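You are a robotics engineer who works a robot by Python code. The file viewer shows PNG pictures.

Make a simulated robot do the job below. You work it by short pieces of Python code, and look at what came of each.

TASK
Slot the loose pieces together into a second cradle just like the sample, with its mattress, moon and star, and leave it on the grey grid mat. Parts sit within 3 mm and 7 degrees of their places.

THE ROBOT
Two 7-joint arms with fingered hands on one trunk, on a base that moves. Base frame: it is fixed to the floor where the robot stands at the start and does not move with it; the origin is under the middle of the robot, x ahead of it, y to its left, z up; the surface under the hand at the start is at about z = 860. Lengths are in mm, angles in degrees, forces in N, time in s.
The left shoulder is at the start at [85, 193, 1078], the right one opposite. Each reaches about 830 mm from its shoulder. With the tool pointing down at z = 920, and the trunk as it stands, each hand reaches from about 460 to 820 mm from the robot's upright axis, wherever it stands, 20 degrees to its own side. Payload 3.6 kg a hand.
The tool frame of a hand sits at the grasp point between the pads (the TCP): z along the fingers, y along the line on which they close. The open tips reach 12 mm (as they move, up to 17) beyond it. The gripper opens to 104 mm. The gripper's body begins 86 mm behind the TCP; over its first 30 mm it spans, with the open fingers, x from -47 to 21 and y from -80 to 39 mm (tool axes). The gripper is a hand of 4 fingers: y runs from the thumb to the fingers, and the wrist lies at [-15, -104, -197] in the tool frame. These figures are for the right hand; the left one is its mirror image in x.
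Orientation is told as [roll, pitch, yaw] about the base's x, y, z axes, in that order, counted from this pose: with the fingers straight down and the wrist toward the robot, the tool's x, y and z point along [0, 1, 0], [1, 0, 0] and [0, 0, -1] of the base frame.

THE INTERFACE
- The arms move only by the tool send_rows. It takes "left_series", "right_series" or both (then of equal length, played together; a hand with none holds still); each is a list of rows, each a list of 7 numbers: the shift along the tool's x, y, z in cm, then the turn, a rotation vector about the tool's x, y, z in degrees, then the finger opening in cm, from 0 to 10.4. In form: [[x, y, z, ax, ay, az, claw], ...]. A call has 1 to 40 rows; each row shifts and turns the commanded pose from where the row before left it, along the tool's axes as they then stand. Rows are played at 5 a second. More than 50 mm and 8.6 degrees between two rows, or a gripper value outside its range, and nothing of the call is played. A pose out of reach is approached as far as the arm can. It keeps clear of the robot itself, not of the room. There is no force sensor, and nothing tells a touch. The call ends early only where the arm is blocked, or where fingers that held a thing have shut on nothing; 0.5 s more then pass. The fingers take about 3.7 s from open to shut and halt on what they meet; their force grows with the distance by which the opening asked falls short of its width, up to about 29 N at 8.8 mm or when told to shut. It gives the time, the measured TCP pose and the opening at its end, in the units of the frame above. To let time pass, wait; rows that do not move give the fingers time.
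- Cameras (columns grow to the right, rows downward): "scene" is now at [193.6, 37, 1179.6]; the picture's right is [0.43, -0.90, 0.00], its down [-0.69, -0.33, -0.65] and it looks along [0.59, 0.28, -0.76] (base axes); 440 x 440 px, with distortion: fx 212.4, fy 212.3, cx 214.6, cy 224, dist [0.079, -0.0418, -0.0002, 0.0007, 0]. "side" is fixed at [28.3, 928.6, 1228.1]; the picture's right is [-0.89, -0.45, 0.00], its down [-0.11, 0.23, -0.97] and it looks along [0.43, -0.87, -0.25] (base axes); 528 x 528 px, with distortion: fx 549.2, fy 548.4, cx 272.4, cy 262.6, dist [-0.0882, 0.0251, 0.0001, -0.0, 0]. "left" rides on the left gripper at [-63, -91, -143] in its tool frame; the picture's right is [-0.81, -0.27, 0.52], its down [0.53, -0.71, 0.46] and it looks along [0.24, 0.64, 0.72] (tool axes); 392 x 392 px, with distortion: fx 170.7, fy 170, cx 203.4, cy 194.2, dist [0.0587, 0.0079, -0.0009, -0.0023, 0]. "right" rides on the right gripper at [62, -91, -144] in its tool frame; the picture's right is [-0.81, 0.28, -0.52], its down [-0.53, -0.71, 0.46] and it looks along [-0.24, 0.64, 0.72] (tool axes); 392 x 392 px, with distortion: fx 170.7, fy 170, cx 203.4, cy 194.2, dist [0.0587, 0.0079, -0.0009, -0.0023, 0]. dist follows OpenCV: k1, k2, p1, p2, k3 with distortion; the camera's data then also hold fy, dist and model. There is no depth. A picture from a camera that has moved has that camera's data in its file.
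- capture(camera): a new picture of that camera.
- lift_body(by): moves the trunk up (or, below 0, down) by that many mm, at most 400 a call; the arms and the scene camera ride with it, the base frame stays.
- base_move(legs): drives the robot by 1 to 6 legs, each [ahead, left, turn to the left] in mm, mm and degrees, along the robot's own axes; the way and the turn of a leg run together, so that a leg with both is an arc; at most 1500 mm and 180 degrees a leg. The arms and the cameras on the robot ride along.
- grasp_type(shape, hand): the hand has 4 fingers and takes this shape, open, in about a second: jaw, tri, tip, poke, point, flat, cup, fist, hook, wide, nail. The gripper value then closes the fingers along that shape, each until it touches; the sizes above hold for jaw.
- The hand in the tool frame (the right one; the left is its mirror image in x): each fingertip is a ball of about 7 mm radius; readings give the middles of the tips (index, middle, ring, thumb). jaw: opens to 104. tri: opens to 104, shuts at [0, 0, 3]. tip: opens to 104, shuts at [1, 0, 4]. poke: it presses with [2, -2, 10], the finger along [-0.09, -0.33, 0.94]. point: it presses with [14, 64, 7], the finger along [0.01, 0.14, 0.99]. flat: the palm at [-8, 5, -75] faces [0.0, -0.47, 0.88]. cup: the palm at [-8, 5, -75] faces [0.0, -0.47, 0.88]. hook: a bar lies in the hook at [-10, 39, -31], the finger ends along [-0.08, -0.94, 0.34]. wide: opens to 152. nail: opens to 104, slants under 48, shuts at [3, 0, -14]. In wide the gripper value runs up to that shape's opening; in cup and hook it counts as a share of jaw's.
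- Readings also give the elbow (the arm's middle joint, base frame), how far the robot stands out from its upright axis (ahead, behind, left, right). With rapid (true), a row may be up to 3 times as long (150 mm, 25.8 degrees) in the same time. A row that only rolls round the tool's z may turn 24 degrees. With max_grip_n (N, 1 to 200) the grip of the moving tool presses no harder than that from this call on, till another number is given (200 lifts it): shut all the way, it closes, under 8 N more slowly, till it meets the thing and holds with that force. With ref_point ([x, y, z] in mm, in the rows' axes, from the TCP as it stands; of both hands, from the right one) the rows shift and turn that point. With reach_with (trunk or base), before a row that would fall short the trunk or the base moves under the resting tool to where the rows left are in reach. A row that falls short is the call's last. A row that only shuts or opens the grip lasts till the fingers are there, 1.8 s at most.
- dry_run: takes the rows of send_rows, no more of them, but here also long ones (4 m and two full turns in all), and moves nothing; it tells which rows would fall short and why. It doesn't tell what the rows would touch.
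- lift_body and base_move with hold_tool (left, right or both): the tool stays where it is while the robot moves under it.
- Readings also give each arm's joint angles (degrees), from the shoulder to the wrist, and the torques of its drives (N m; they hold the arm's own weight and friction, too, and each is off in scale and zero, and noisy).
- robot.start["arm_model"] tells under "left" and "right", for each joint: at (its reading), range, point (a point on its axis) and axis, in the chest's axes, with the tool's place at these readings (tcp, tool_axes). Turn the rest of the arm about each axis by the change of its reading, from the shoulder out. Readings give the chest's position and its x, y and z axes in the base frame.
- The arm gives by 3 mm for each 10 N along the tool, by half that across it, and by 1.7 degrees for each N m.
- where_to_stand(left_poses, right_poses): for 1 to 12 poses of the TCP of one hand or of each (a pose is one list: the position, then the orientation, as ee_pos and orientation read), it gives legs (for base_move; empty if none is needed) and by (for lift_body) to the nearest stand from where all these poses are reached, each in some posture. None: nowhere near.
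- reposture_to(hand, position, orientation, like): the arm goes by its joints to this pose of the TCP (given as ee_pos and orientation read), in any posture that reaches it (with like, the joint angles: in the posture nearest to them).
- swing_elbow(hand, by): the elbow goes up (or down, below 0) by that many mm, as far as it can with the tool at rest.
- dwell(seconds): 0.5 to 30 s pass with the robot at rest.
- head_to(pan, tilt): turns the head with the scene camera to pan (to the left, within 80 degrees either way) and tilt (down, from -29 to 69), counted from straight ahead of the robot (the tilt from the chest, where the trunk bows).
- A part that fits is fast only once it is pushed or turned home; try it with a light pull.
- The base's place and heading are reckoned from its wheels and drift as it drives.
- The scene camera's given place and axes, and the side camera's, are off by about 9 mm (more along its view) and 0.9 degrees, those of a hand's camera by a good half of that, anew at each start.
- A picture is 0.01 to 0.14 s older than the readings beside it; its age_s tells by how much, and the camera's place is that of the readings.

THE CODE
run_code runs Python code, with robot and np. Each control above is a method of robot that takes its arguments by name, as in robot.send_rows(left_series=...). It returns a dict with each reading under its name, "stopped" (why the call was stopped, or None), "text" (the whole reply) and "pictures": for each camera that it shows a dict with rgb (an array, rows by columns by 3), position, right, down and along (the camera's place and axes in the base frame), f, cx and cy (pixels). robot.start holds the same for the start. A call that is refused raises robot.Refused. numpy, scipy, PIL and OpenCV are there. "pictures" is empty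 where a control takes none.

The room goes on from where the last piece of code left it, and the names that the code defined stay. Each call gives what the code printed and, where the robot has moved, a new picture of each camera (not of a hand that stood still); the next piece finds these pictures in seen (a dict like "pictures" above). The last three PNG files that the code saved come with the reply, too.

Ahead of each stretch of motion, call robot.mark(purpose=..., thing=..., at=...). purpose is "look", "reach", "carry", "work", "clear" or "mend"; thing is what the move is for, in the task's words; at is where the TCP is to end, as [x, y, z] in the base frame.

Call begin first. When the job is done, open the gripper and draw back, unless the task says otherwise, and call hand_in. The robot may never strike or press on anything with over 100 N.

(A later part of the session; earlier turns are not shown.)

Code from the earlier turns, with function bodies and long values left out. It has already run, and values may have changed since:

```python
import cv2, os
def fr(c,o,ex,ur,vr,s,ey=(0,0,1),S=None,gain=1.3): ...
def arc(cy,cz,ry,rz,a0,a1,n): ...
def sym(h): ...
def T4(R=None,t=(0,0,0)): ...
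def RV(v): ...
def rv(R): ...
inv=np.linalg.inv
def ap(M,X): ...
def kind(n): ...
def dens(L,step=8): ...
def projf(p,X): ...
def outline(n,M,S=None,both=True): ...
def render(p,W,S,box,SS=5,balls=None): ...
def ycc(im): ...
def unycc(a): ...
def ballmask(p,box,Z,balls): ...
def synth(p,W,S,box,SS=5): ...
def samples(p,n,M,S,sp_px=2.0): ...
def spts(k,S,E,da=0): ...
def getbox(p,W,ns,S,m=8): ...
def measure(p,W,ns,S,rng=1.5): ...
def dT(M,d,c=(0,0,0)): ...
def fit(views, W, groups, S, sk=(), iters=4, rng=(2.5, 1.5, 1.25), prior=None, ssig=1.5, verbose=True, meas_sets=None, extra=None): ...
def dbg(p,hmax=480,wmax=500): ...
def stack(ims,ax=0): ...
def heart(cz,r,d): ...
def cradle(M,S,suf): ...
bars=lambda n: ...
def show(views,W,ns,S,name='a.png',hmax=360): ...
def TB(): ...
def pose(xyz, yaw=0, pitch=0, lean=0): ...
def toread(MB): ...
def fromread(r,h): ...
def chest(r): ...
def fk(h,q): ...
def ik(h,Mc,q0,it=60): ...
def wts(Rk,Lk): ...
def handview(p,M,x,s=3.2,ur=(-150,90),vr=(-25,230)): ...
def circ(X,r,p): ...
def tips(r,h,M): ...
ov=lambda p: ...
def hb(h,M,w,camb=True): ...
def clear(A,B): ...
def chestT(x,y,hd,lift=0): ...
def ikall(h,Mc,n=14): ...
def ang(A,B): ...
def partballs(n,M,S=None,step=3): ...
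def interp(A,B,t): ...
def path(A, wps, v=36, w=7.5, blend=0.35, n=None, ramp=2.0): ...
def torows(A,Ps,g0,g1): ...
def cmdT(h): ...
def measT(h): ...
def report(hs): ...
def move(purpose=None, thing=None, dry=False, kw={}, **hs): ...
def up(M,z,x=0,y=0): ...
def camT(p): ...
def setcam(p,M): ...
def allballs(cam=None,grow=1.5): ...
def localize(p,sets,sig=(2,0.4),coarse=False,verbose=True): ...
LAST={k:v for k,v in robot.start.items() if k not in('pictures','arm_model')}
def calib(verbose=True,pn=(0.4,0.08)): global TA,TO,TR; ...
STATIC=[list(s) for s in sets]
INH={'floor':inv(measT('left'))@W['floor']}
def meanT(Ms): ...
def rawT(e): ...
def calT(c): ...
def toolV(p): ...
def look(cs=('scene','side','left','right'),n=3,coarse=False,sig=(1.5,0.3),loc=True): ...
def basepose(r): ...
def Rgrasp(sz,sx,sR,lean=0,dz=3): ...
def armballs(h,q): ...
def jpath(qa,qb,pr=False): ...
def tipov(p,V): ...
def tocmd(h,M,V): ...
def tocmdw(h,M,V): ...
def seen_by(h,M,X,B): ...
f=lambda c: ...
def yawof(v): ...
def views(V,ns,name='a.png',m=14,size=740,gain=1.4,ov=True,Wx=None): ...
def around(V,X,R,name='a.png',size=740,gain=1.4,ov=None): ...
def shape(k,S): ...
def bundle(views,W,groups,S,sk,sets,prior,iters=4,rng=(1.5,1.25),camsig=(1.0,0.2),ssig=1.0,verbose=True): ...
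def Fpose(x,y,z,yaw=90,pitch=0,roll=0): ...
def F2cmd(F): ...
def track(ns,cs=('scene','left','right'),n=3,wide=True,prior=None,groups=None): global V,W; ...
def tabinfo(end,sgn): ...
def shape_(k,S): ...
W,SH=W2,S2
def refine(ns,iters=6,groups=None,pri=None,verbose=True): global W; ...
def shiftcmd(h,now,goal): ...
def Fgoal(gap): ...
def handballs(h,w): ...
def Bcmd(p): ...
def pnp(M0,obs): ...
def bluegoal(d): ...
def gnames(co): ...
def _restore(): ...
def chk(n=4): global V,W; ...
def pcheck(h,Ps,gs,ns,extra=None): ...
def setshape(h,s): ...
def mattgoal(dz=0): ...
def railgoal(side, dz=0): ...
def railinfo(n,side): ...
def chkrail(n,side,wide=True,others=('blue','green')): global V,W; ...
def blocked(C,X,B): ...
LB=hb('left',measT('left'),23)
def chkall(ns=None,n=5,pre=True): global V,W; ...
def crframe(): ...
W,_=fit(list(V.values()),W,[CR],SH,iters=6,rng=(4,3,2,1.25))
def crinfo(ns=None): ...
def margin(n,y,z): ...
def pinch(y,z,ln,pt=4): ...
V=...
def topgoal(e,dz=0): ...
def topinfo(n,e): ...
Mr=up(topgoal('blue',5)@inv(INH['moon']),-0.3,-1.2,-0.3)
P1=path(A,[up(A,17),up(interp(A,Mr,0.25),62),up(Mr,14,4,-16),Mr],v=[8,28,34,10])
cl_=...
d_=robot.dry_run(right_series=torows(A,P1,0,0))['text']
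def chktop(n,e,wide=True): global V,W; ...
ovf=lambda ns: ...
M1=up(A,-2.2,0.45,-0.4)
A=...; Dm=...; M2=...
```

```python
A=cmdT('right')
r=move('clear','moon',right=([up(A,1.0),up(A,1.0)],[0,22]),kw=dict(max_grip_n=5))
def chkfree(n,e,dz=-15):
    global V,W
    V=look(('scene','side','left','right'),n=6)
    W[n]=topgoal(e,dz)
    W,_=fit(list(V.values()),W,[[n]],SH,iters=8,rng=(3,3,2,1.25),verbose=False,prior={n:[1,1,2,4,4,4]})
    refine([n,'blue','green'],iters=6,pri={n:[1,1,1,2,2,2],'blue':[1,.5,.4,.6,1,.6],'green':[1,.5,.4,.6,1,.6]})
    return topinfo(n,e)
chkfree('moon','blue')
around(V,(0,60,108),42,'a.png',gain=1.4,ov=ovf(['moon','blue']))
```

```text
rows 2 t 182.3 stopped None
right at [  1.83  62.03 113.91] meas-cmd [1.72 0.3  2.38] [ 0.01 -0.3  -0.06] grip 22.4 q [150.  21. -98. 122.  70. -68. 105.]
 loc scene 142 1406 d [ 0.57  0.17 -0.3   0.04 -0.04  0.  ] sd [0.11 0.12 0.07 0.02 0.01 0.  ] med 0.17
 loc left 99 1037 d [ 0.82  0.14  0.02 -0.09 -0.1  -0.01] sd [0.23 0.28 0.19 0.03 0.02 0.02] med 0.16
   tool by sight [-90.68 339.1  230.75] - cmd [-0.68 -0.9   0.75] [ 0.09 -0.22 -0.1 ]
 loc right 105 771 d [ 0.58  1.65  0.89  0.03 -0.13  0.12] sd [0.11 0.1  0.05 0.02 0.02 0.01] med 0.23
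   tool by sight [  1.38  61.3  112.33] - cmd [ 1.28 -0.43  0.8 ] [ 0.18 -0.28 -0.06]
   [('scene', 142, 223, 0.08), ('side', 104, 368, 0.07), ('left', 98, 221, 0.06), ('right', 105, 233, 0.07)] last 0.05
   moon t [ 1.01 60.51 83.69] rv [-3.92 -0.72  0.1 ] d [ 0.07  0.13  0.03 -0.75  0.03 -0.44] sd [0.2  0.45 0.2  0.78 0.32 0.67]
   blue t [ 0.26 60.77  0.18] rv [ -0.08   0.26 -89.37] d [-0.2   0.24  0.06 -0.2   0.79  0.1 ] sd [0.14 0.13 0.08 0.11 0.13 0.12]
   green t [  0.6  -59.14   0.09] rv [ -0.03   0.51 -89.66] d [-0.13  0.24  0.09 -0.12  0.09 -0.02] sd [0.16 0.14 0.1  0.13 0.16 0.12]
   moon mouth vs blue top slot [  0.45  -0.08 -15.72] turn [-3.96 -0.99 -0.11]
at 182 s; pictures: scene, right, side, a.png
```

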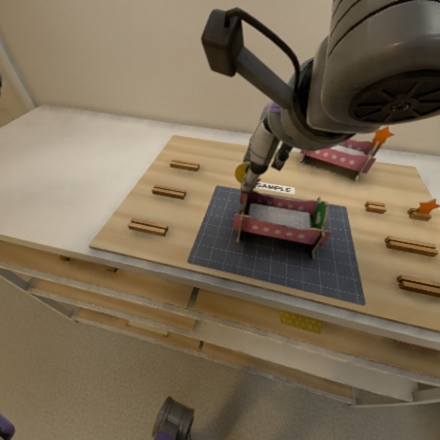

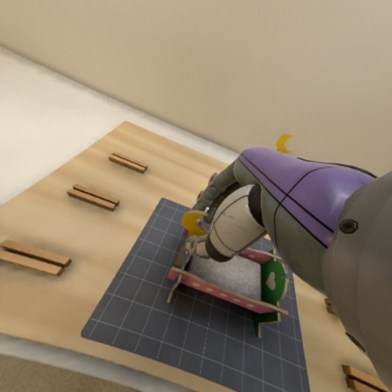

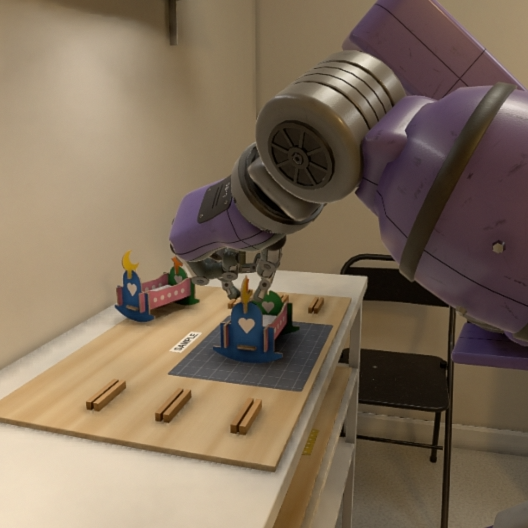

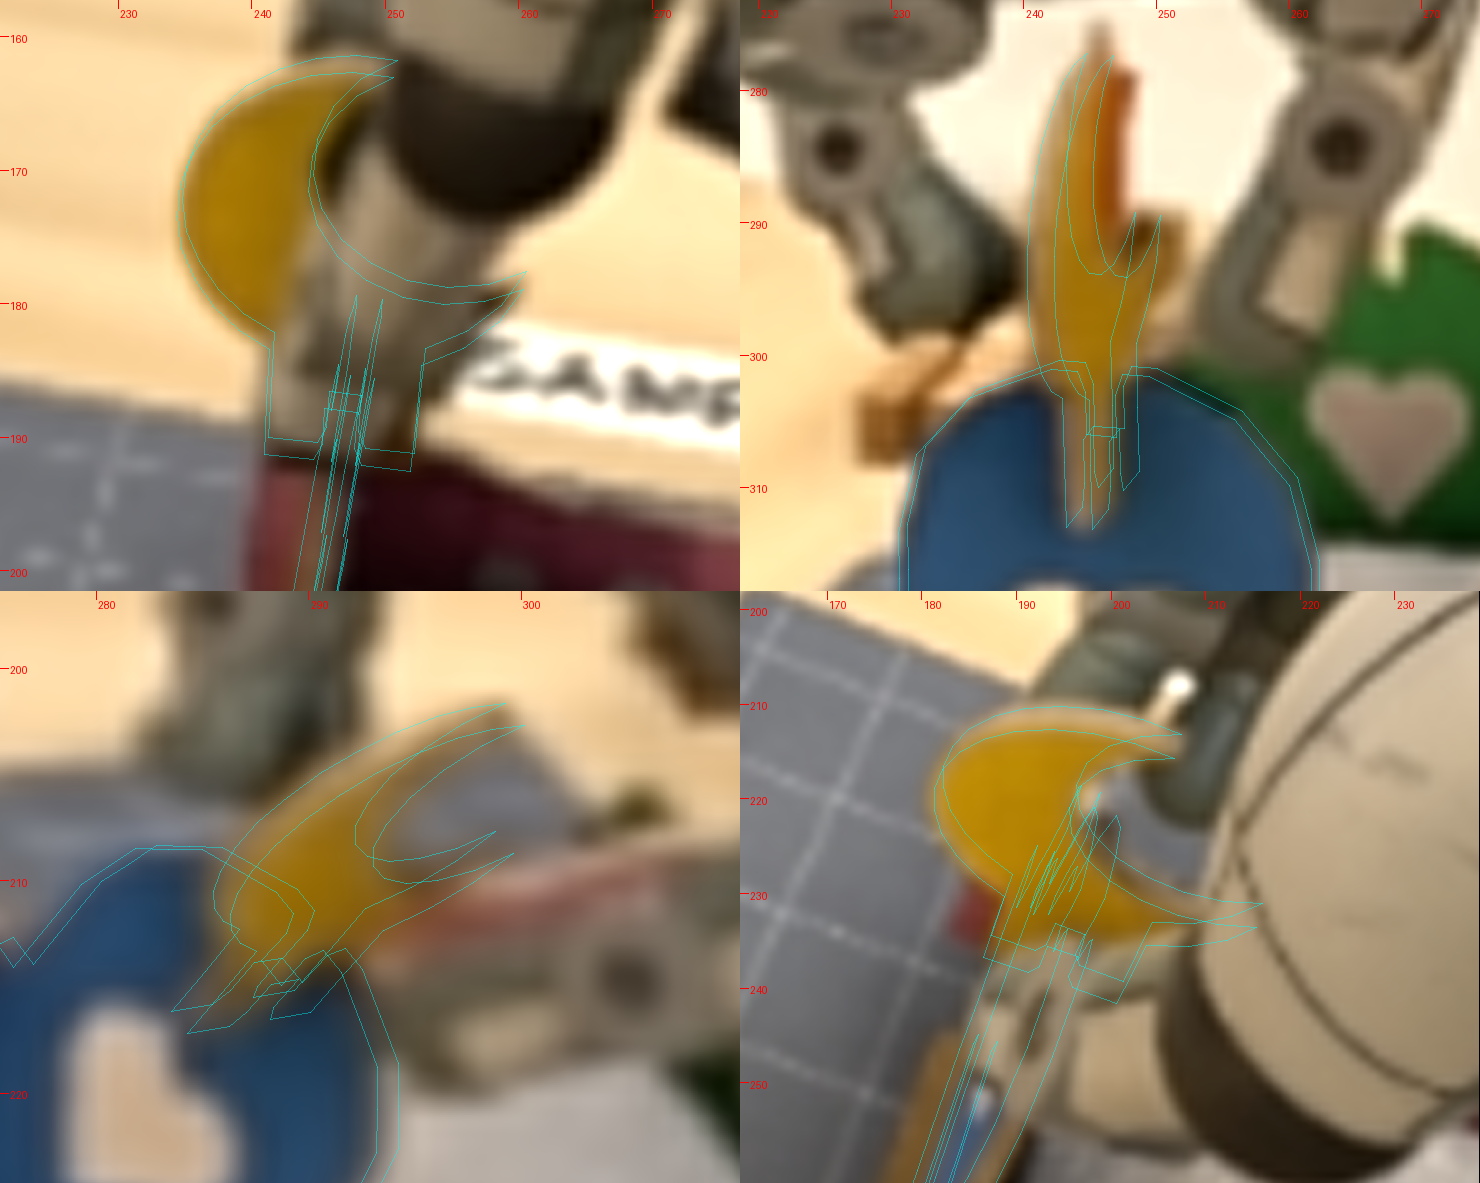

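```python
mm_=cv2.moments(shape('moon',SH)[1][0].astype(np.float32));print('moon centroid',mm_['m10']/mm_['m00'],mm_['m01']/mm_['m00'])
W['star']=T4(None,(107.5,-259.85,-0.5))
GS=pinch(0,31.7,0)
A=cmdT('right');Mh=up(W['star']@GS,27,-1.2,0.8)
P1=path(A,[up(A,20,0,-62),pose((55,-140,118),0,4,-6),up(Mh,14,-6,14),Mh],v=[20,36,36,11],blend=0.25)
pcheck('right',P1,20,['blue','green','rail_near','rail_far','moon','star','blue_s','green_s','star_s','rail_near_s'])
```

```text
moon centroid 4.256122379072297 24.622838708253706
[  0.  57. 113.] [131.  22. -79. 123.  63. -85.  97.] e0.0 m21 {'blue': 5.3, 'moon': 7.8}
[  0.  43. 118.] [131.  24. -78. 124.  64. -85.  95.] e0.0 m20 {'blue': 13.0, 'moon': 8.7}
[  0.  24. 124.] [131.  28. -77. 125.  65. -85.  93.] e0.0 m19 {'moon': 12.9}
[  1.   5. 129.] [130.  31. -76. 126.  67. -84.  90.] e0.0 m18 {}
[  9. -22. 129.] [129.  35. -75. 126.  67. -84.  85.] e0.0 m18 {}
[ 22. -55. 126.] [128.  39. -74. 124.  67. -83.  78.] e0.0 m20 {}
[ 34. -87. 123.] [126.  43. -73. 123.  67. -82.  72.] e0.0 m21 {}
[  47. -120.  120.] [125.  46. -72. 120.  67. -81.  65.] e0.0 m24 {}
[  60. -152.  113.] [122.  49. -71. 117.  66. -80.  59.] e0.0 m27 {}
[  74. -182.  101.] [120.  51. -70. 114.  64. -78.  53.] e0.0 m30 {}
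[  87. -212.   89.] [117.  52. -69. 111.  63. -77.  47.] e0.0 m33 {}
[  99. -241.   77.] [115.  53. -68. 107.  62. -75.  42.] e0.0 m37 {'star': 22.1}
[ 104. -252.   69.] [113.  53. -67. 105.  62. -73.  40.] e0.0 m39 {'star': 15.4}
[ 106. -257.   64.] [112.  54. -66. 104.  61. -73.  39.] e0.0 m40 {'star': 13.6}
[ 107. -259.   62.] [111.  54. -66. 104.  61. -72.  38.] e0.0 m40 {'star': 11.7}
at 182 s; pictures: none, as the robot has not moved
```

```python
r=move('reach','star',right=(P1,22))
V=look(('scene','side','left','right'),n=5)
refine(['star','moon','blue','green'],pri={'star':[.5,1,.5,1,1,1]});topinfo('moon','blue')
print(LAST['right_fingertips']);tp=tips(LAST,'right',toolV(V['right']));print('in star',ap(inv(W['star']),tp))
views(V,['star'],'a.png',m=14,gain=1.3,size=500)
```

```text
rows 15 t 185.6 stopped None
right at [ 107.2  -258.96   60.71] meas-cmd [-0.04  0.09 -1.27] [ 0.1   0.2  -0.24] grip 22.4 q [ 144.   54. -109.  104.   72.  -54.   47.]
 loc scene 152 1942 d [ 0.58  0.14 -0.26  0.03 -0.06  0.  ] sd [0.1  0.1  0.07 0.01 0.01 0.  ] med 0.17
 loc left 109 1170 d [ 0.64  0.11  0.25 -0.08 -0.03 -0.08] sd [0.21 0.25 0.18 0.03 0.02 0.02] med 0.16
   tool by sight [-90.5  338.97 230.64] - cmd [-0.5  -1.03  0.64] [ 0.09 -0.2  -0.09]
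 loc right 12 1549 d [ 0.28 -0.65 -0.46  0.    0.01 -0.04] sd [0.11 0.1  0.05 0.02 0.03 0.01] med 0.21
   tool by sight [ 107.42 -258.78   61.54] - cmd [ 0.18  0.27 -0.44] [ 0.07  0.2  -0.22]
   [('scene', 153, 343, 0.07), ('side', 110, 421, 0.05), ('left', 110, 316, 0.07), ('right', 12, 29, 0.05)] last 0.04
   star t [ 107.62 -259.83   -0.59] rv [-0.1   0.24  0.53] d [ 0.12  0.02 -0.09 -0.1   0.24  0.53] sd [0.31 0.35 0.24 0.55 0.5  0.56]
   moon t [ 1.17 59.87 83.58] rv [-5.19 -0.91 -0.55] d [ 0.16 -0.64 -0.12 -1.27 -0.21 -0.66] sd [0.15 0.19 0.14 0.34 0.27 0.42]
   blue t [ 0.4  60.82  0.24] rv [ -0.1    0.07 -89.33] d [ 0.14  0.05  0.06 -0.13 -0.1   0.04] sd [0.15 0.14 0.08 0.12 0.13 0.13]
   green t [  0.75 -59.17   0.18] rv [  0.07   0.31 -89.61] d [ 0.15 -0.03  0.08 -0.06 -0.18  0.05] sd [0.19 0.22 0.09 0.2  0.19 0.15]
   moon mouth vs blue top slot [  0.61  -0.99 -15.9 ] turn [-5.22 -1.03 -0.74]
[[7.7, 19.4, 4.0], [-8.5, 17.8, 3.4], [-24.8, -6.7, -55.1], [0.4, -19.3, 3.7]]
in star [[ 19.63   8.34  59.49]
 [ 17.8   -7.84  59.92]
 [-10.99 -24.01 116.47]
 [-19.07   1.5   57.01]]
at 186 s; pictures: scene, right, side, a.png
```

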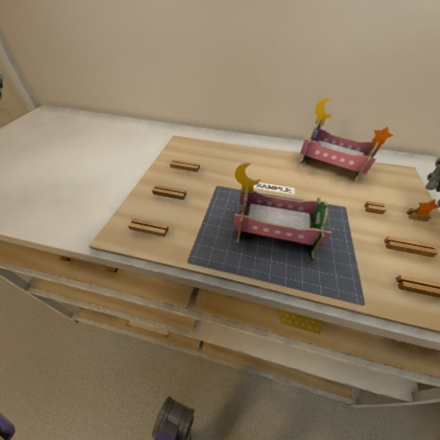

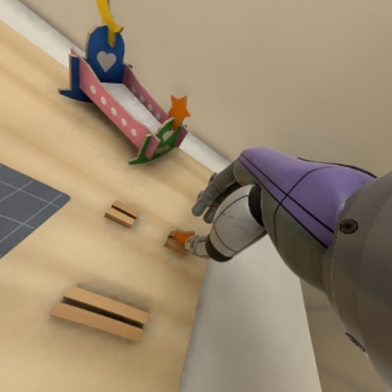

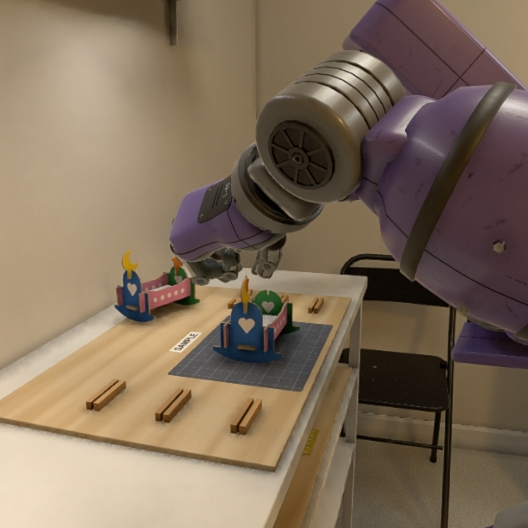

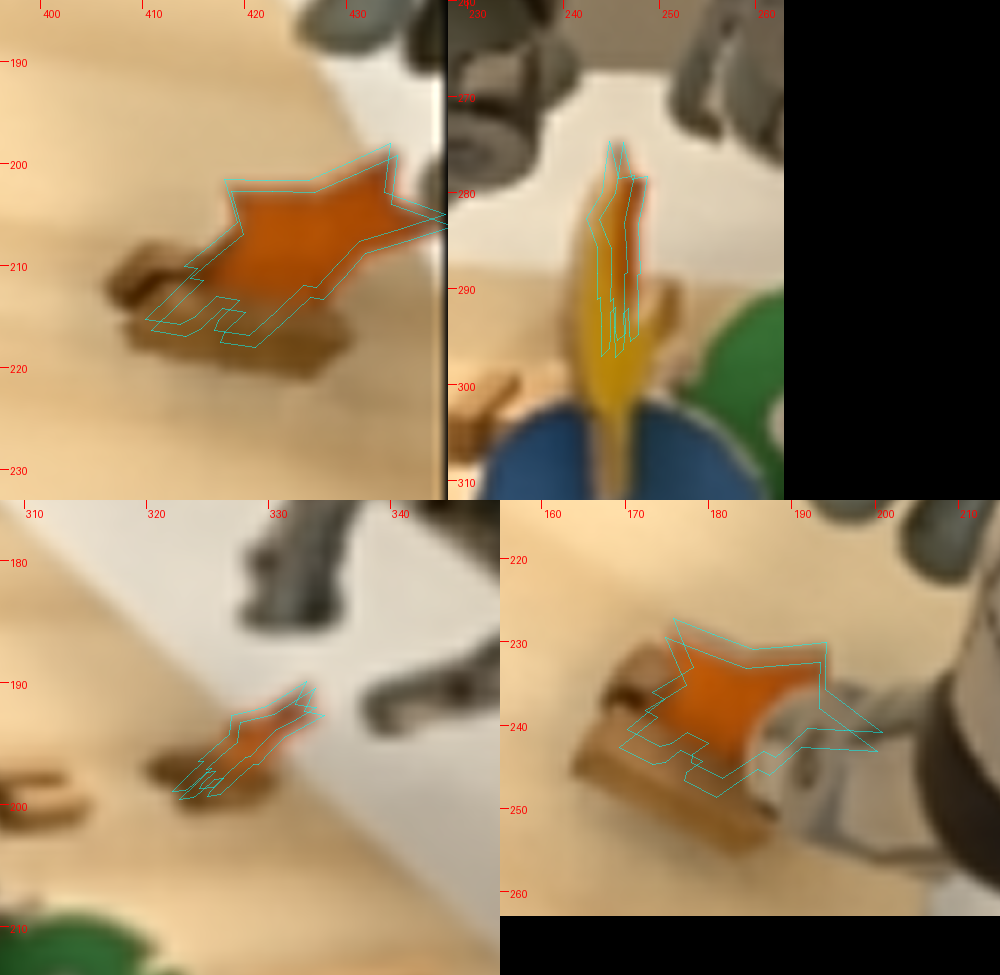

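```python
W['star']=T4(None,(107.6,-259.85,-0.55))
A=cmdT('right');Mg=up(tocmdw('right',W['star']@GS,V),-0.7,-0.3,0.3)
r=move('reach','star',right=(path(A,[Mg],n=4),14))
V=look(('scene','right'),n=4)
tp=ap(inv(W['star'])@toolV(V['right']),[[8.9,5.5,4.2],[-8.8,5.5,4.3],[0,-8.3,3.1]]);mg_=[margin('star',*p_[1:]) for p_ in tp];print('expected tips',tp,mg_)
if min(mg_)>2.6 and abs(tp[:2,0].mean()+tp[2,0])<3.5:
    r=move('reach','star',right=([Mg],0),kw=dict(max_grip_n=5))
    for s in STATIC:
        if 'star' in s: s.remove('star')
    V=look(('scene','side','left','right'),n=4)
    print(LAST['right_fingertips']);tp=tips(LAST,'right',toolV(V['right']));print('in star',ap(inv(W['star']),tp))
views(V,['star'],'a.png',m=14,gain=1.3,size=500)
```

```text
rows 4 t 186.9 stopped None
right at [ 107.85 -259.8    35.51] meas-cmd [ 0.16 -0.07  0.78] [0.11 0.16 0.21] grip 15.4 q [ 140.   55. -109.  104.   68.  -51.   48.]
 loc scene 150 1909 d [ 0.73  0.1  -0.27  0.03 -0.06  0.  ] sd [0.11 0.1  0.07 0.01 0.01 0.  ] med 0.17
 loc right 12 1622 d [-0.01 -0.29  0.35 -0.05 -0.08 -0.04] sd [0.09 0.08 0.04 0.02 0.02 0.01] med 0.20
   tool by sight [ 108.1  -259.63   35.24] - cmd [0.41 0.1  0.51] [0.12 0.25 0.24]
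expected tips [[ 6.21  9.16 31.97]
 [ 6.34 -8.54 31.87]
 [-7.57  0.16 32.13]] [4.231769331587587, 4.469262665460408, 7.661111031292747]
rows 1 t 188.0 stopped None
right at [ 107.85 -259.8    35.81] meas-cmd [ 0.16 -0.07  1.08] [0.11 0.16 0.21] grip 1.3 q [ 140.   55. -109.  104.   68.  -52.   48.]
 loc scene 150 1896 d [ 0.57  0.15 -0.25  0.03 -0.06  0.  ] sd [0.11 0.1  0.07 0.01 0.01 0.  ] med 0.16
 loc left 109 1139 d [ 0.94  0.32 -0.    0.04 -0.11  0.05] sd [0.21 0.25 0.17 0.03 0.02 0.02] med 0.16
   tool by sight [-90.5  339.04 230.87] - cmd [-0.5  -0.96  0.87] [ 0.1  -0.16 -0.1 ]
 loc right 12 1593 d [-0.01 -0.27  0.39 -0.05 -0.08 -0.03] sd [0.09 0.08 0.04 0.02 0.02 0.01] med 0.21
   tool by sight [ 108.12 -259.64   35.5 ] - cmd [0.42 0.09 0.77] [0.13 0.25 0.24]
[[9.2, 6.6, 4.5], [-8.2, 7.1, 4.8], [-25.3, -6.7, -56.8], [-0.1, -6.8, 2.5]]
in star [[  7.35   9.46  32.01]
 [  7.98  -7.94  31.74]
 [ -9.87 -25.18  92.25]
 [ -6.1    0.07  33.09]]
at 188 s; pictures: scene, right, side, a.png
```

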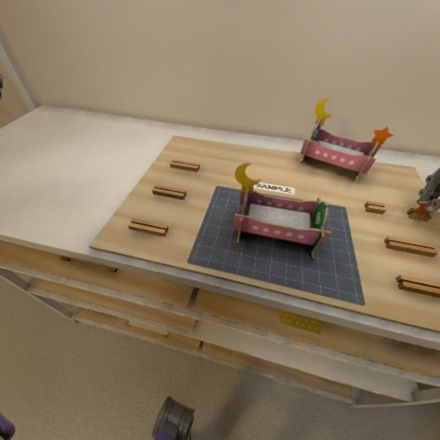

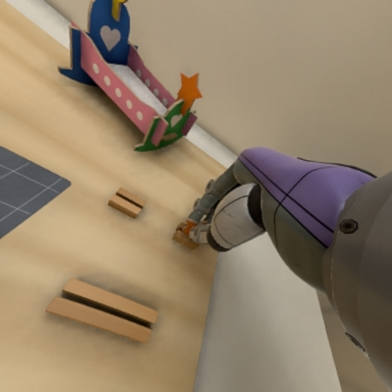

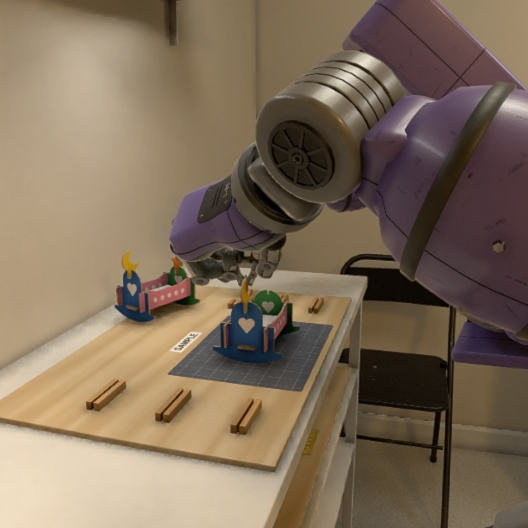

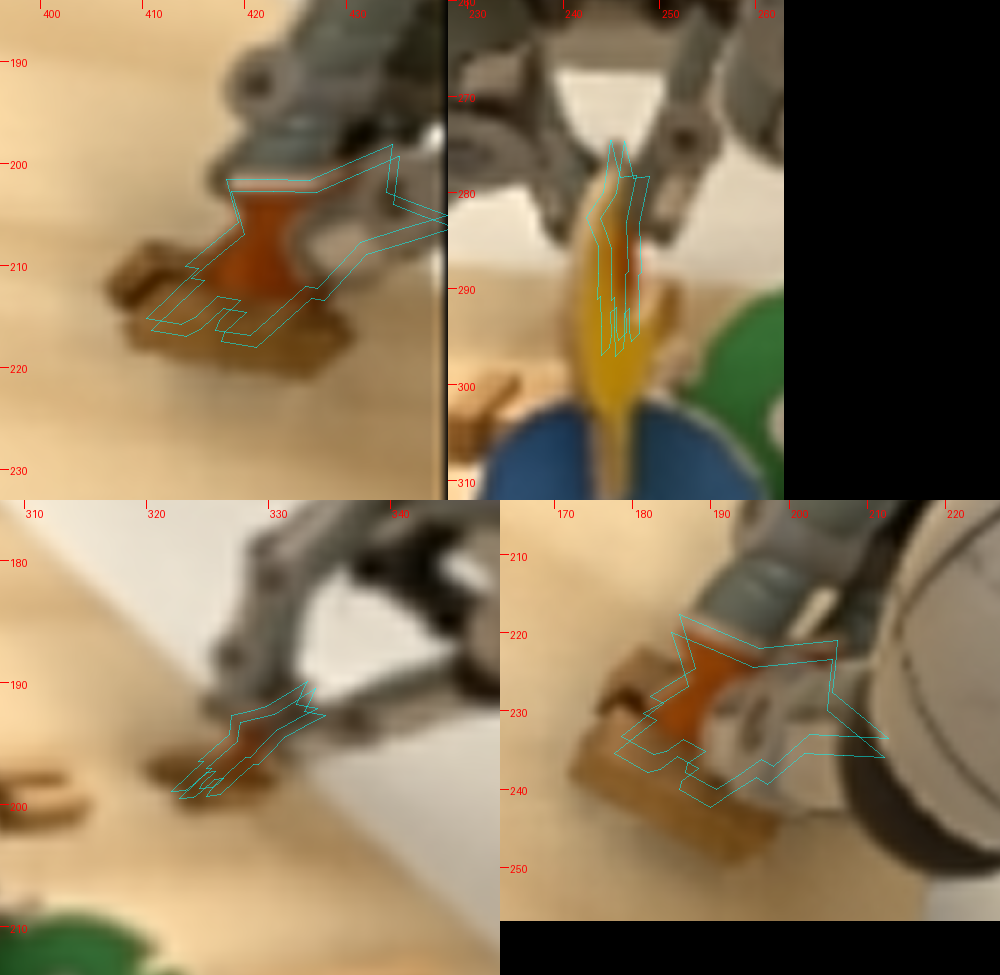

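```python
INH['star']=inv(toolV(V['right']))@W['star']
Mr=up(topgoal('green',5)@inv(INH['star']),-0.5,-1.6,0)
A=cmdT('right')
P1=path(A,[up(A,17),up(interp(A,Mr,0.3),48),up(Mr,13,8,-16),Mr],v=[8,28,32,10])
pcheck('right',P1,3,['blue','green','rail_far','moon','green_s','star_s'],LB)
cl_=[round(float(min(clear(partballs('star',M@INH['star']),partballs(n,W[n])) for n in('green','rail_far'))),1) for M in P1];print(cl_)
d_=robot.dry_run(right_series=torows(A,P1,0,0))['text'];print(d_)
assert d_.startswith('every row') and min(cl_[:-2])>6
r=move('carry','star',right=(P1,0),kw=dict(max_grip_n=5))
chktop('star','green')
around(V,(0,-60,102),44,'a.png',gain=1.4,ov=ovf(['star','green']))
```

```text
[ 108. -260.   37.] [110.  55. -69. 104.  59. -68.  40.] e0.0 m40 {}
[ 108. -260.   42.] [109.  54. -66. 104.  59. -70.  39.] e0.0 m40 {}
[ 107. -258.   50.] [110.  54. -66. 104.  60. -71.  39.] e0.0 m40 {}
[ 101. -247.   63.] [112.  54. -67. 106.  61. -73.  41.] e0.0 m38 {}
[  92. -230.   80.] [115.  53. -68. 109.  62. -76.  44.] e0.0 m35 {}
[  82. -212.   96.] [119.  52. -70. 112.  63. -78.  47.] e0.0 m32 {}
[  71. -192.  108.] [122.  51. -71. 115.  64. -81.  51.] e0.0 m29 {}
[  58. -167.  116.] [125.  49. -73. 118.  65. -83.  57.] e0.0 m26 {}
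[  44. -142.  121.] [128.  47. -75. 121.  65. -85.  62.] e0.0 m23 {}
[  30. -116.  126.] [131.  44. -76. 123.  66. -87.  67.] e0.0 m21 {}
[ 17. -91. 132.] [134.  40. -78. 125.  68. -89.  73.] e0.0 m19 {}
[  7. -74. 132.] [136.  38. -79. 126.  68. -90.  77.] e0.0 m18 {}
[  3. -66. 127.] [136.  37. -80. 127.  68. -90.  79.] e0.0 m17 {}
[  1. -61. 123.] [136.  36. -81. 128.  67. -90.  80.] e0.0 m16 {}
[ -0. -59. 122.] [136.  36. -81. 128.  67. -90.  81.] e0.0 m16 {}
[183.7, 183.7, 182.1, 169.7, 151.0, 134.0, 115.5, 90.0, 64.4, 43.8, 25.5, 12.8, 7.0, 3.3, 2.5]
every row is in reach
right fingertips at the last pose, as now bent (base frame): [[441.0, 129.0, 989.0], [445.0, 112.0, 989.0], [430.0, 92.0, 1049.0], [429.0, 117.0, 989.0]]
rows 15 t 191.3 stopped None
right at [  2.65 -60.17 122.51] meas-cmd [ 2.66 -0.83  0.53] [0.14 0.28 0.1 ] grip 0.0 q [149.  36. -94. 128.  72. -79.  84.]
 loc scene 151 1443 d [ 0.59  0.21 -0.19  0.04 -0.04  0.  ] sd [0.11 0.11 0.07 0.01 0.01 0.01] med 0.17
 loc left 105 1107 d [ 0.87  0.2  -0.06  0.03 -0.1   0.05] sd [0.21 0.25 0.18 0.03 0.02 0.02] med 0.15
   tool by sight [-90.37 339.16 230.86] - cmd [-0.37 -0.84  0.86] [ 0.09 -0.15 -0.11]
 loc right 112 981 d [-0.84  0.28 -1.25  0.04 -0.06 -0.05] sd [0.1  0.1  0.05 0.02 0.02 0.01] med 0.23
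   tool by sight [  1.45 -59.15 122.74] - cmd [1.46 0.19 0.76] [0.16 0.29 0.19]
   [('scene', 150, 253, 0.08), ('side', 109, 364, 0.06), ('left', 106, 256, 0.08), ('right', 126, 346, 0.08)] last 0.05
   star t [  0.39 -60.19  87.58] rv [-1.96  0.12  0.48] d [-0.15 -0.11  0.04 -0.21 -0.22  0.74] sd [0.18 0.16 0.28 0.52 0.62 0.85]
   blue t [ 0.39 60.49  0.11] rv [ -0.19   0.22 -89.63] d [-0.02 -0.33 -0.14  0.03  0.15 -0.3 ] sd [0.11 0.08 0.06 0.06 0.1  0.07]
   green t [  0.65 -59.2    0.23] rv [ -0.09   0.42 -89.71] d [-0.1  -0.03  0.05 -0.03  0.17 -0.1 ] sd [0.17 0.14 0.08 0.13 0.17 0.11]
vs rigid [-0.27 -0.94  0.89] [-2.15 -0.31  0.12] tips [[9.2, 6.6, 4.5], [-8.2, 7.1, 4.8], [-24.5, -5.5, -64.2], [0.0, -7.7, 2.9]]
   star mouth vs green top slot [-0.75 -0.69  6.1 ] turn [-1.9  -0.17  0.33]
at 191 s; pictures: scene, right, side, a.png
```

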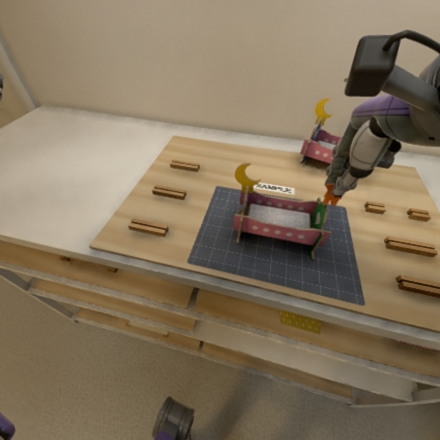

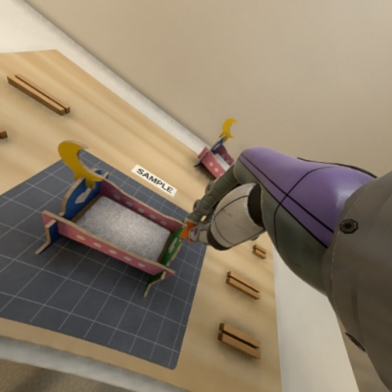

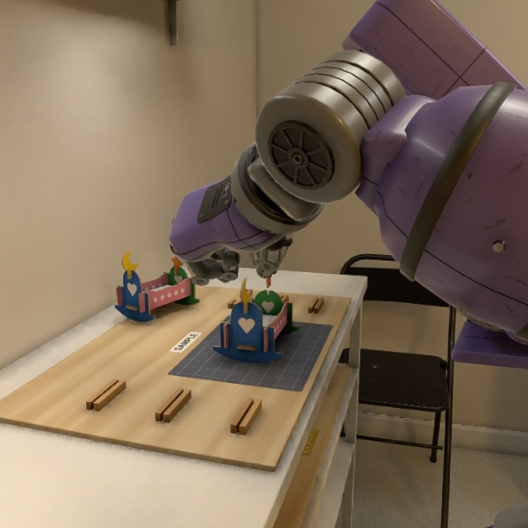

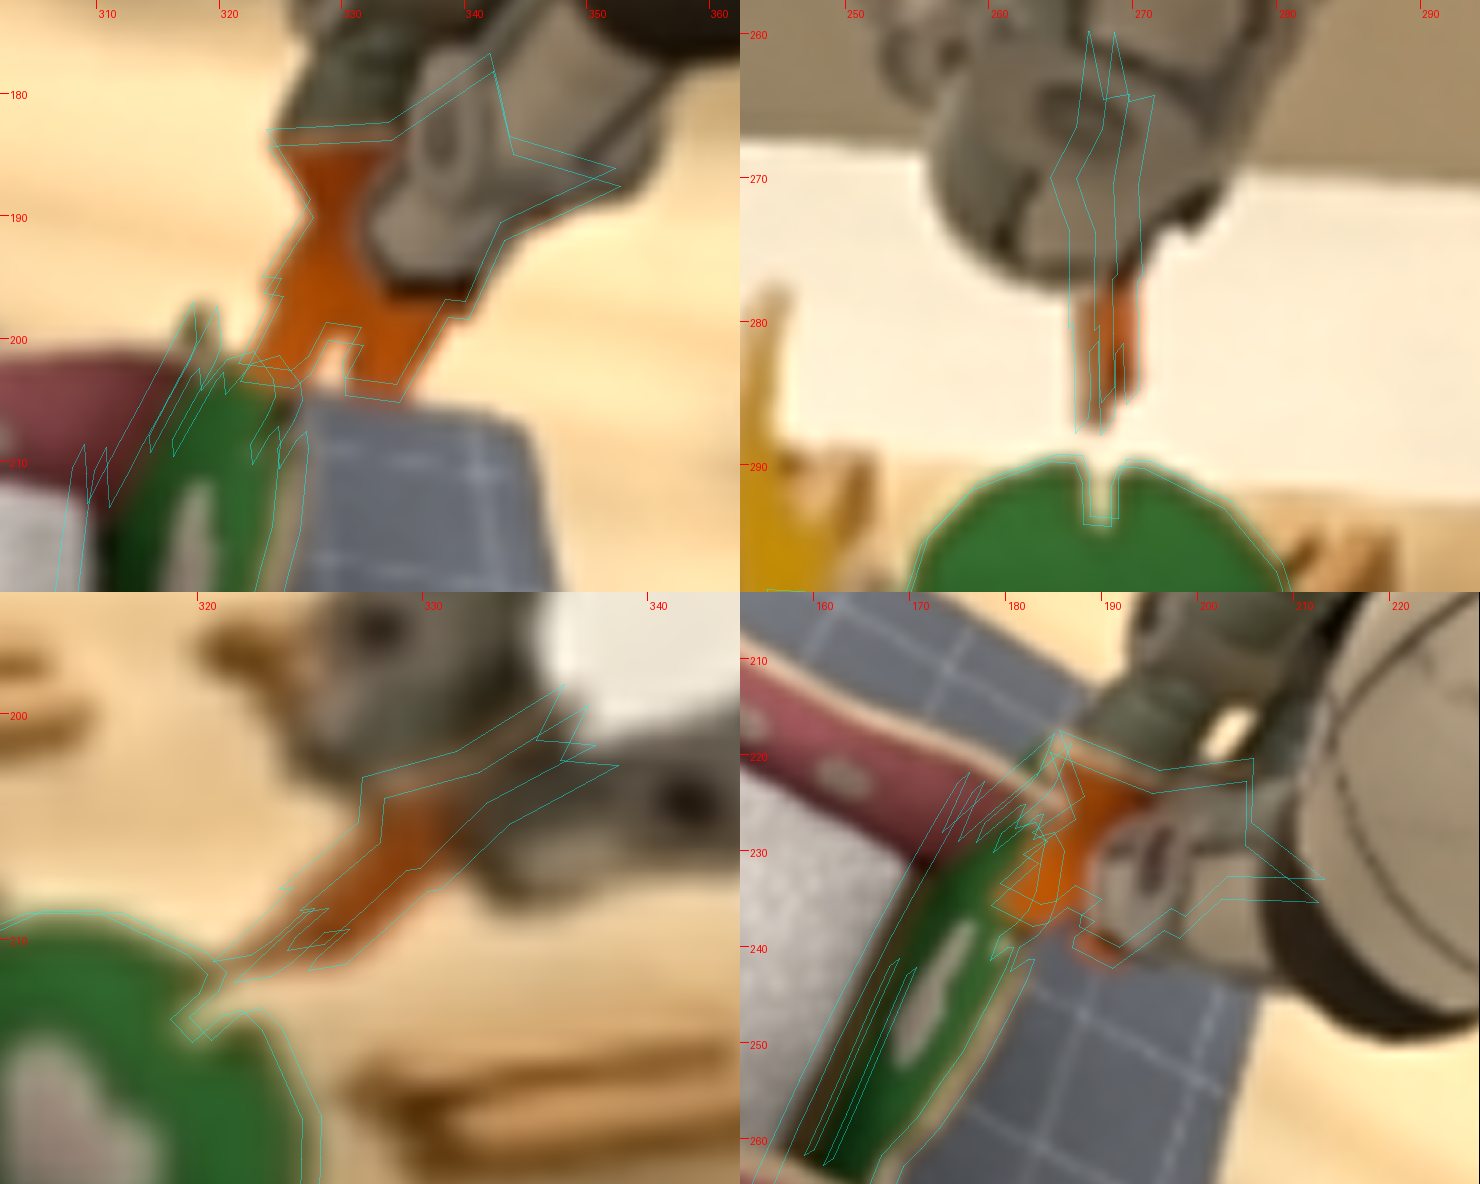

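```python
A=cmdT('right');M1=shiftcmd('right',W['star'],up(topgoal('green',1.5),0,-0.2,-0.2));M2=up(M1,-4.5)
r=move('work','star',right=([interp(A,M1,.6),M1,interp(M1,M2,.5),M2],0),kw=dict(max_grip_n=5))
Dm=chktop('star','green')
around(V,(0,-60,95),42,'a.png',gain=1.4,ov=ovf(['star','green']))
```

```text
rows 4 t 192.4 stopped None
right at [  0.67 -60.41 113.71] meas-cmd [ 0.05 -0.4   0.82] [0.24 0.21 0.07] grip 0.0 q [147.  38. -95. 128.  70. -78.  85.]
 loc scene 150 1422 d [ 0.51  0.26 -0.21  0.04 -0.05  0.  ] sd [0.11 0.11 0.07 0.01 0.01 0.01] med 0.17
 loc left 106 1094 d [ 0.81  0.29  0.17 -0.07 -0.09 -0.01] sd [0.22 0.26 0.18 0.03 0.02 0.02] med 0.16
   tool by sight [-90.63 339.13 230.58] - cmd [-0.63 -0.87  0.58] [ 0.07 -0.23 -0.1 ]
 loc right 118 987 d [ 0.54 -0.73  0.24 -0.05  0.    0.05] sd [0.09 0.09 0.04 0.01 0.02 0.01] med 0.19
   tool by sight [  1.33 -60.59 114.12] - cmd [ 0.71 -0.59  1.23] [0.26 0.23 0.01]
   [('scene', 149, 243, 0.08), ('side', 109, 365, 0.06), ('left', 106, 251, 0.08), ('right', 120, 336, 0.09)] last 0.02
   star t [  1.49 -59.53  78.69] rv [ 2.21 -0.8   3.65] d [-0.1   0.18  0.02  0.49  0.04  0.18] sd [0.21 0.24 0.35 0.89 0.87 0.67]
   blue t [ 0.44 60.5   0.13] rv [ -0.17   0.22 -89.59] d [ 0.05  0.02  0.02  0.02 -0.02  0.04] sd [0.11 0.08 0.06 0.06 0.1  0.07]
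   green t [  0.82 -59.24   0.17] rv [  0.03   0.36 -89.71] d [ 0.17 -0.04 -0.05  0.03 -0.11 -0.  ] sd [0.17 0.14 0.09 0.13 0.18 0.12]
vs rigid [ 0.86  0.84 -0.05] [ 2.23 -1.03  3.72] tips [[9.2, 6.5, 4.2], [-8.2, 7.1, 4.8], [-24.5, -5.5, -64.2], [-0.1, -6.6, 3.1]]
   star mouth vs green top slot [ 0.38  0.05 -2.73] turn [ 2.22 -1.03  3.48]
at 192 s; pictures: scene, right, side, a.png
```

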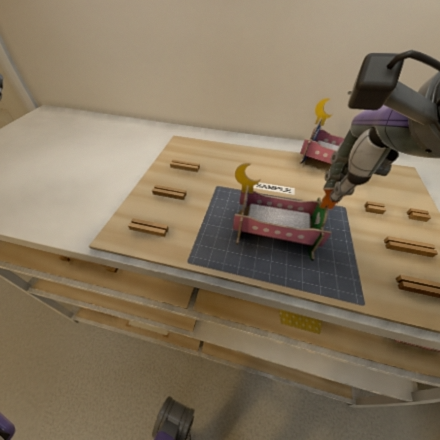

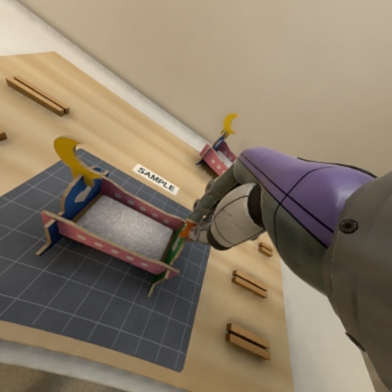

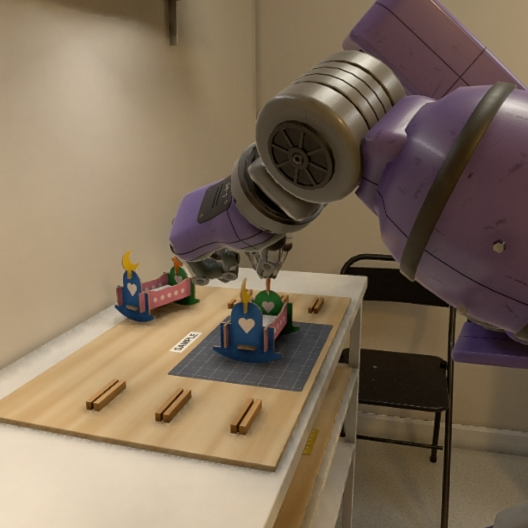

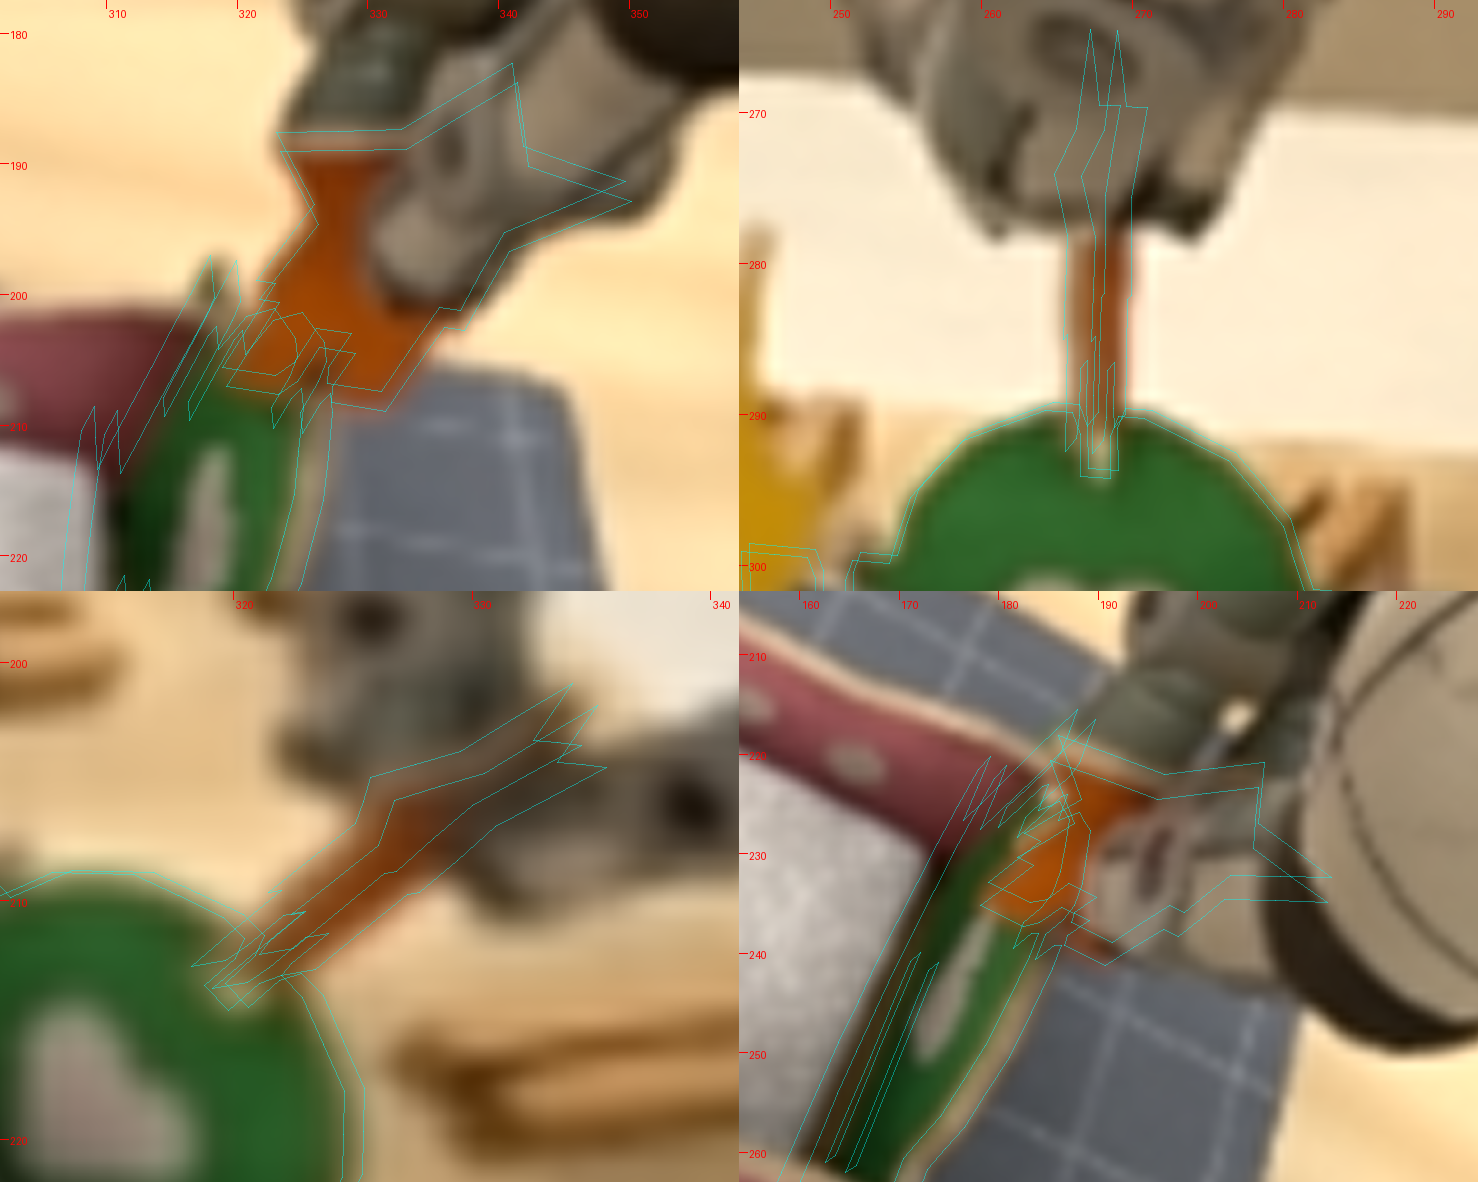

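```python
A=cmdT('right');M1=interp(up(A,-2.3),shiftcmd('right',W['star'],topgoal('green',-5)),0.65);M2=up(M1,-6.3)
r=move('work','star',right=([M1,interp(M1,M2,.33),interp(M1,M2,.67),M2],0),kw=dict(max_grip_n=5))
Dm=chktop('star','green')
if Dm[2,3]<-9.7 and np.abs(Dm[:2,3]).max()<1:
    A=cmdT('right');M2=up(A,-16.8-Dm[2,3])
    r=move('work','star',right=([interp(A,M2,t_) for t_ in(.5,.85,1)],0),kw=dict(max_grip_n=5))
    Dm=chktop('star','green')
around(V,(0,-60,90),42,'a.png',gain=1.4,ov=ovf(['star','green']))
```

```text
rows 4 t 193.5 stopped None
right at [  2.01 -59.75 104.61] meas-cmd [ 1.24 -0.61  0.3 ] [ 0.21 -0.04  0.14] grip 0.0 q [147.  35. -96. 128.  69. -80.  88.]
 loc scene 145 1280 d [ 0.67  0.2  -0.24  0.03 -0.06  0.  ] sd [0.12 0.12 0.07 0.02 0.01 0.01] med 0.17
 loc left 103 1084 d [ 1.08  0.51  0.1  -0.01 -0.15  0.1 ] sd [0.22 0.26 0.18 0.03 0.02 0.02] med 0.17
   tool by sight [-90.67 339.14 230.58] - cmd [-0.67 -0.86  0.58] [ 0.07 -0.23 -0.11]
 loc right 114 968 d [ 0.22 -0.66 -0.6  -0.04 -0.08  0.  ] sd [0.09 0.08 0.04 0.01 0.02 0.01] med 0.15
   tool by sight [  1.95 -59.29 105.3 ] - cmd [ 1.18 -0.16  0.99] [0.26 0.03 0.16]
   [('scene', 144, 235, 0.08), ('side', 108, 358, 0.06), ('left', 103, 246, 0.09), ('right', 114, 335, 0.08)] last 0.01
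   star t [  1.92 -59.03  70.4 ] rv [ 0.48 -1.8   0.91] d [-0.08  0.05  0.07 -0.21 -0.04 -0.19] sd [0.22 0.25 0.41 0.74 0.74 0.78]
   blue t [ 0.43 60.53  0.14] rv [ -0.29   0.03 -89.57] d [-0.01  0.02  0.02 -0.2  -0.04  0.02] sd [0.11 0.07 0.06 0.05 0.1  0.06]
   green t [  0.78 -59.2    0.19] rv [ -0.12   0.23 -89.75] d [-0.04  0.04  0.02 -0.17  0.02 -0.03] sd [0.18 0.15 0.09 0.13 0.19 0.13]
vs rigid [0.37 0.1  0.21] [-0.24 -1.54 -0.62] tips [[9.2, 6.5, 4.2], [-8.2, 7.1, 4.8], [-24.5, -5.5, -64.2], [-0.1, -6.6, 3.1]]
   star mouth vs green top slot [  0.87   0.27 -11.04] turn [ 0.5  -2.02  0.74]
rows 3 t 194.3 stopped None
right at [  1.06 -60.48 101.91] meas-cmd [ 0.29 -1.35  3.35] [ 0.21 -0.04  0.14] grip 0.0 q [146.  35. -96. 128.  68. -80.  88.]
 loc scene 144 1263 d [ 0.75  0.17 -0.24  0.03 -0.06  0.  ] sd [0.12 0.12 0.07 0.02 0.01 0.01] med 0.17
 loc left 105 1068 d [ 1.02  0.55  0.14 -0.06 -0.15  0.07] sd [0.22 0.27 0.19 0.03 0.02 0.02] med 0.18
   tool by sight [-90.8  339.08 230.43] - cmd [-0.8  -0.92  0.43] [ 0.07 -0.28 -0.11]
 loc right 110 988 d [-1.73 -0.37  0.58  0.04  0.08  0.02] sd [0.08 0.08 0.04 0.01 0.02 0.01] med 0.20
   tool by sight [  1.5  -59.17 100.96] - cmd [ 0.73 -0.04  2.41] [ 0.17 -0.12  0.11]
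   [('scene', 143, 227, 0.09), ('side', 110, 356, 0.06), ('left', 106, 245, 0.09), ('right', 110, 331, 0.08)] last 0.02
   star t [  1.67 -59.05  66.26] rv [-0.43 -0.14  1.41] d [-0.1   0.14  0.15  0.15  0.29 -0.1 ] sd [0.23 0.27 0.42 0.71 0.75 1.  ]
   blue t [ 0.44 60.52  0.19] rv [ -0.32   0.06 -89.56] d [ 0.01 -0.01  0.04 -0.    0.03  0.01] sd [0.11 0.07 0.06 0.05 0.1  0.06]
   green t [  0.61 -59.29   0.14] rv [ -0.38   0.42 -89.8 ] d [-0.17 -0.09 -0.06 -0.04  0.28 -0.06] sd [0.17 0.15 0.09 0.13 0.19 0.13]
vs rigid [ 0.09 -0.07  0.19] [-0.83  1.78  0.56] tips [[9.2, 6.5, 4.2], [-8.2, 7.1, 4.8], [-24.5, -5.5, -64.2], [-0.1, -6.6, 3.1]]
   star mouth vs green top slot [  0.44   0.27 -15.13] turn [-0.46 -0.51  1.24]
at 194 s; pictures: scene, right, side, a.png
```

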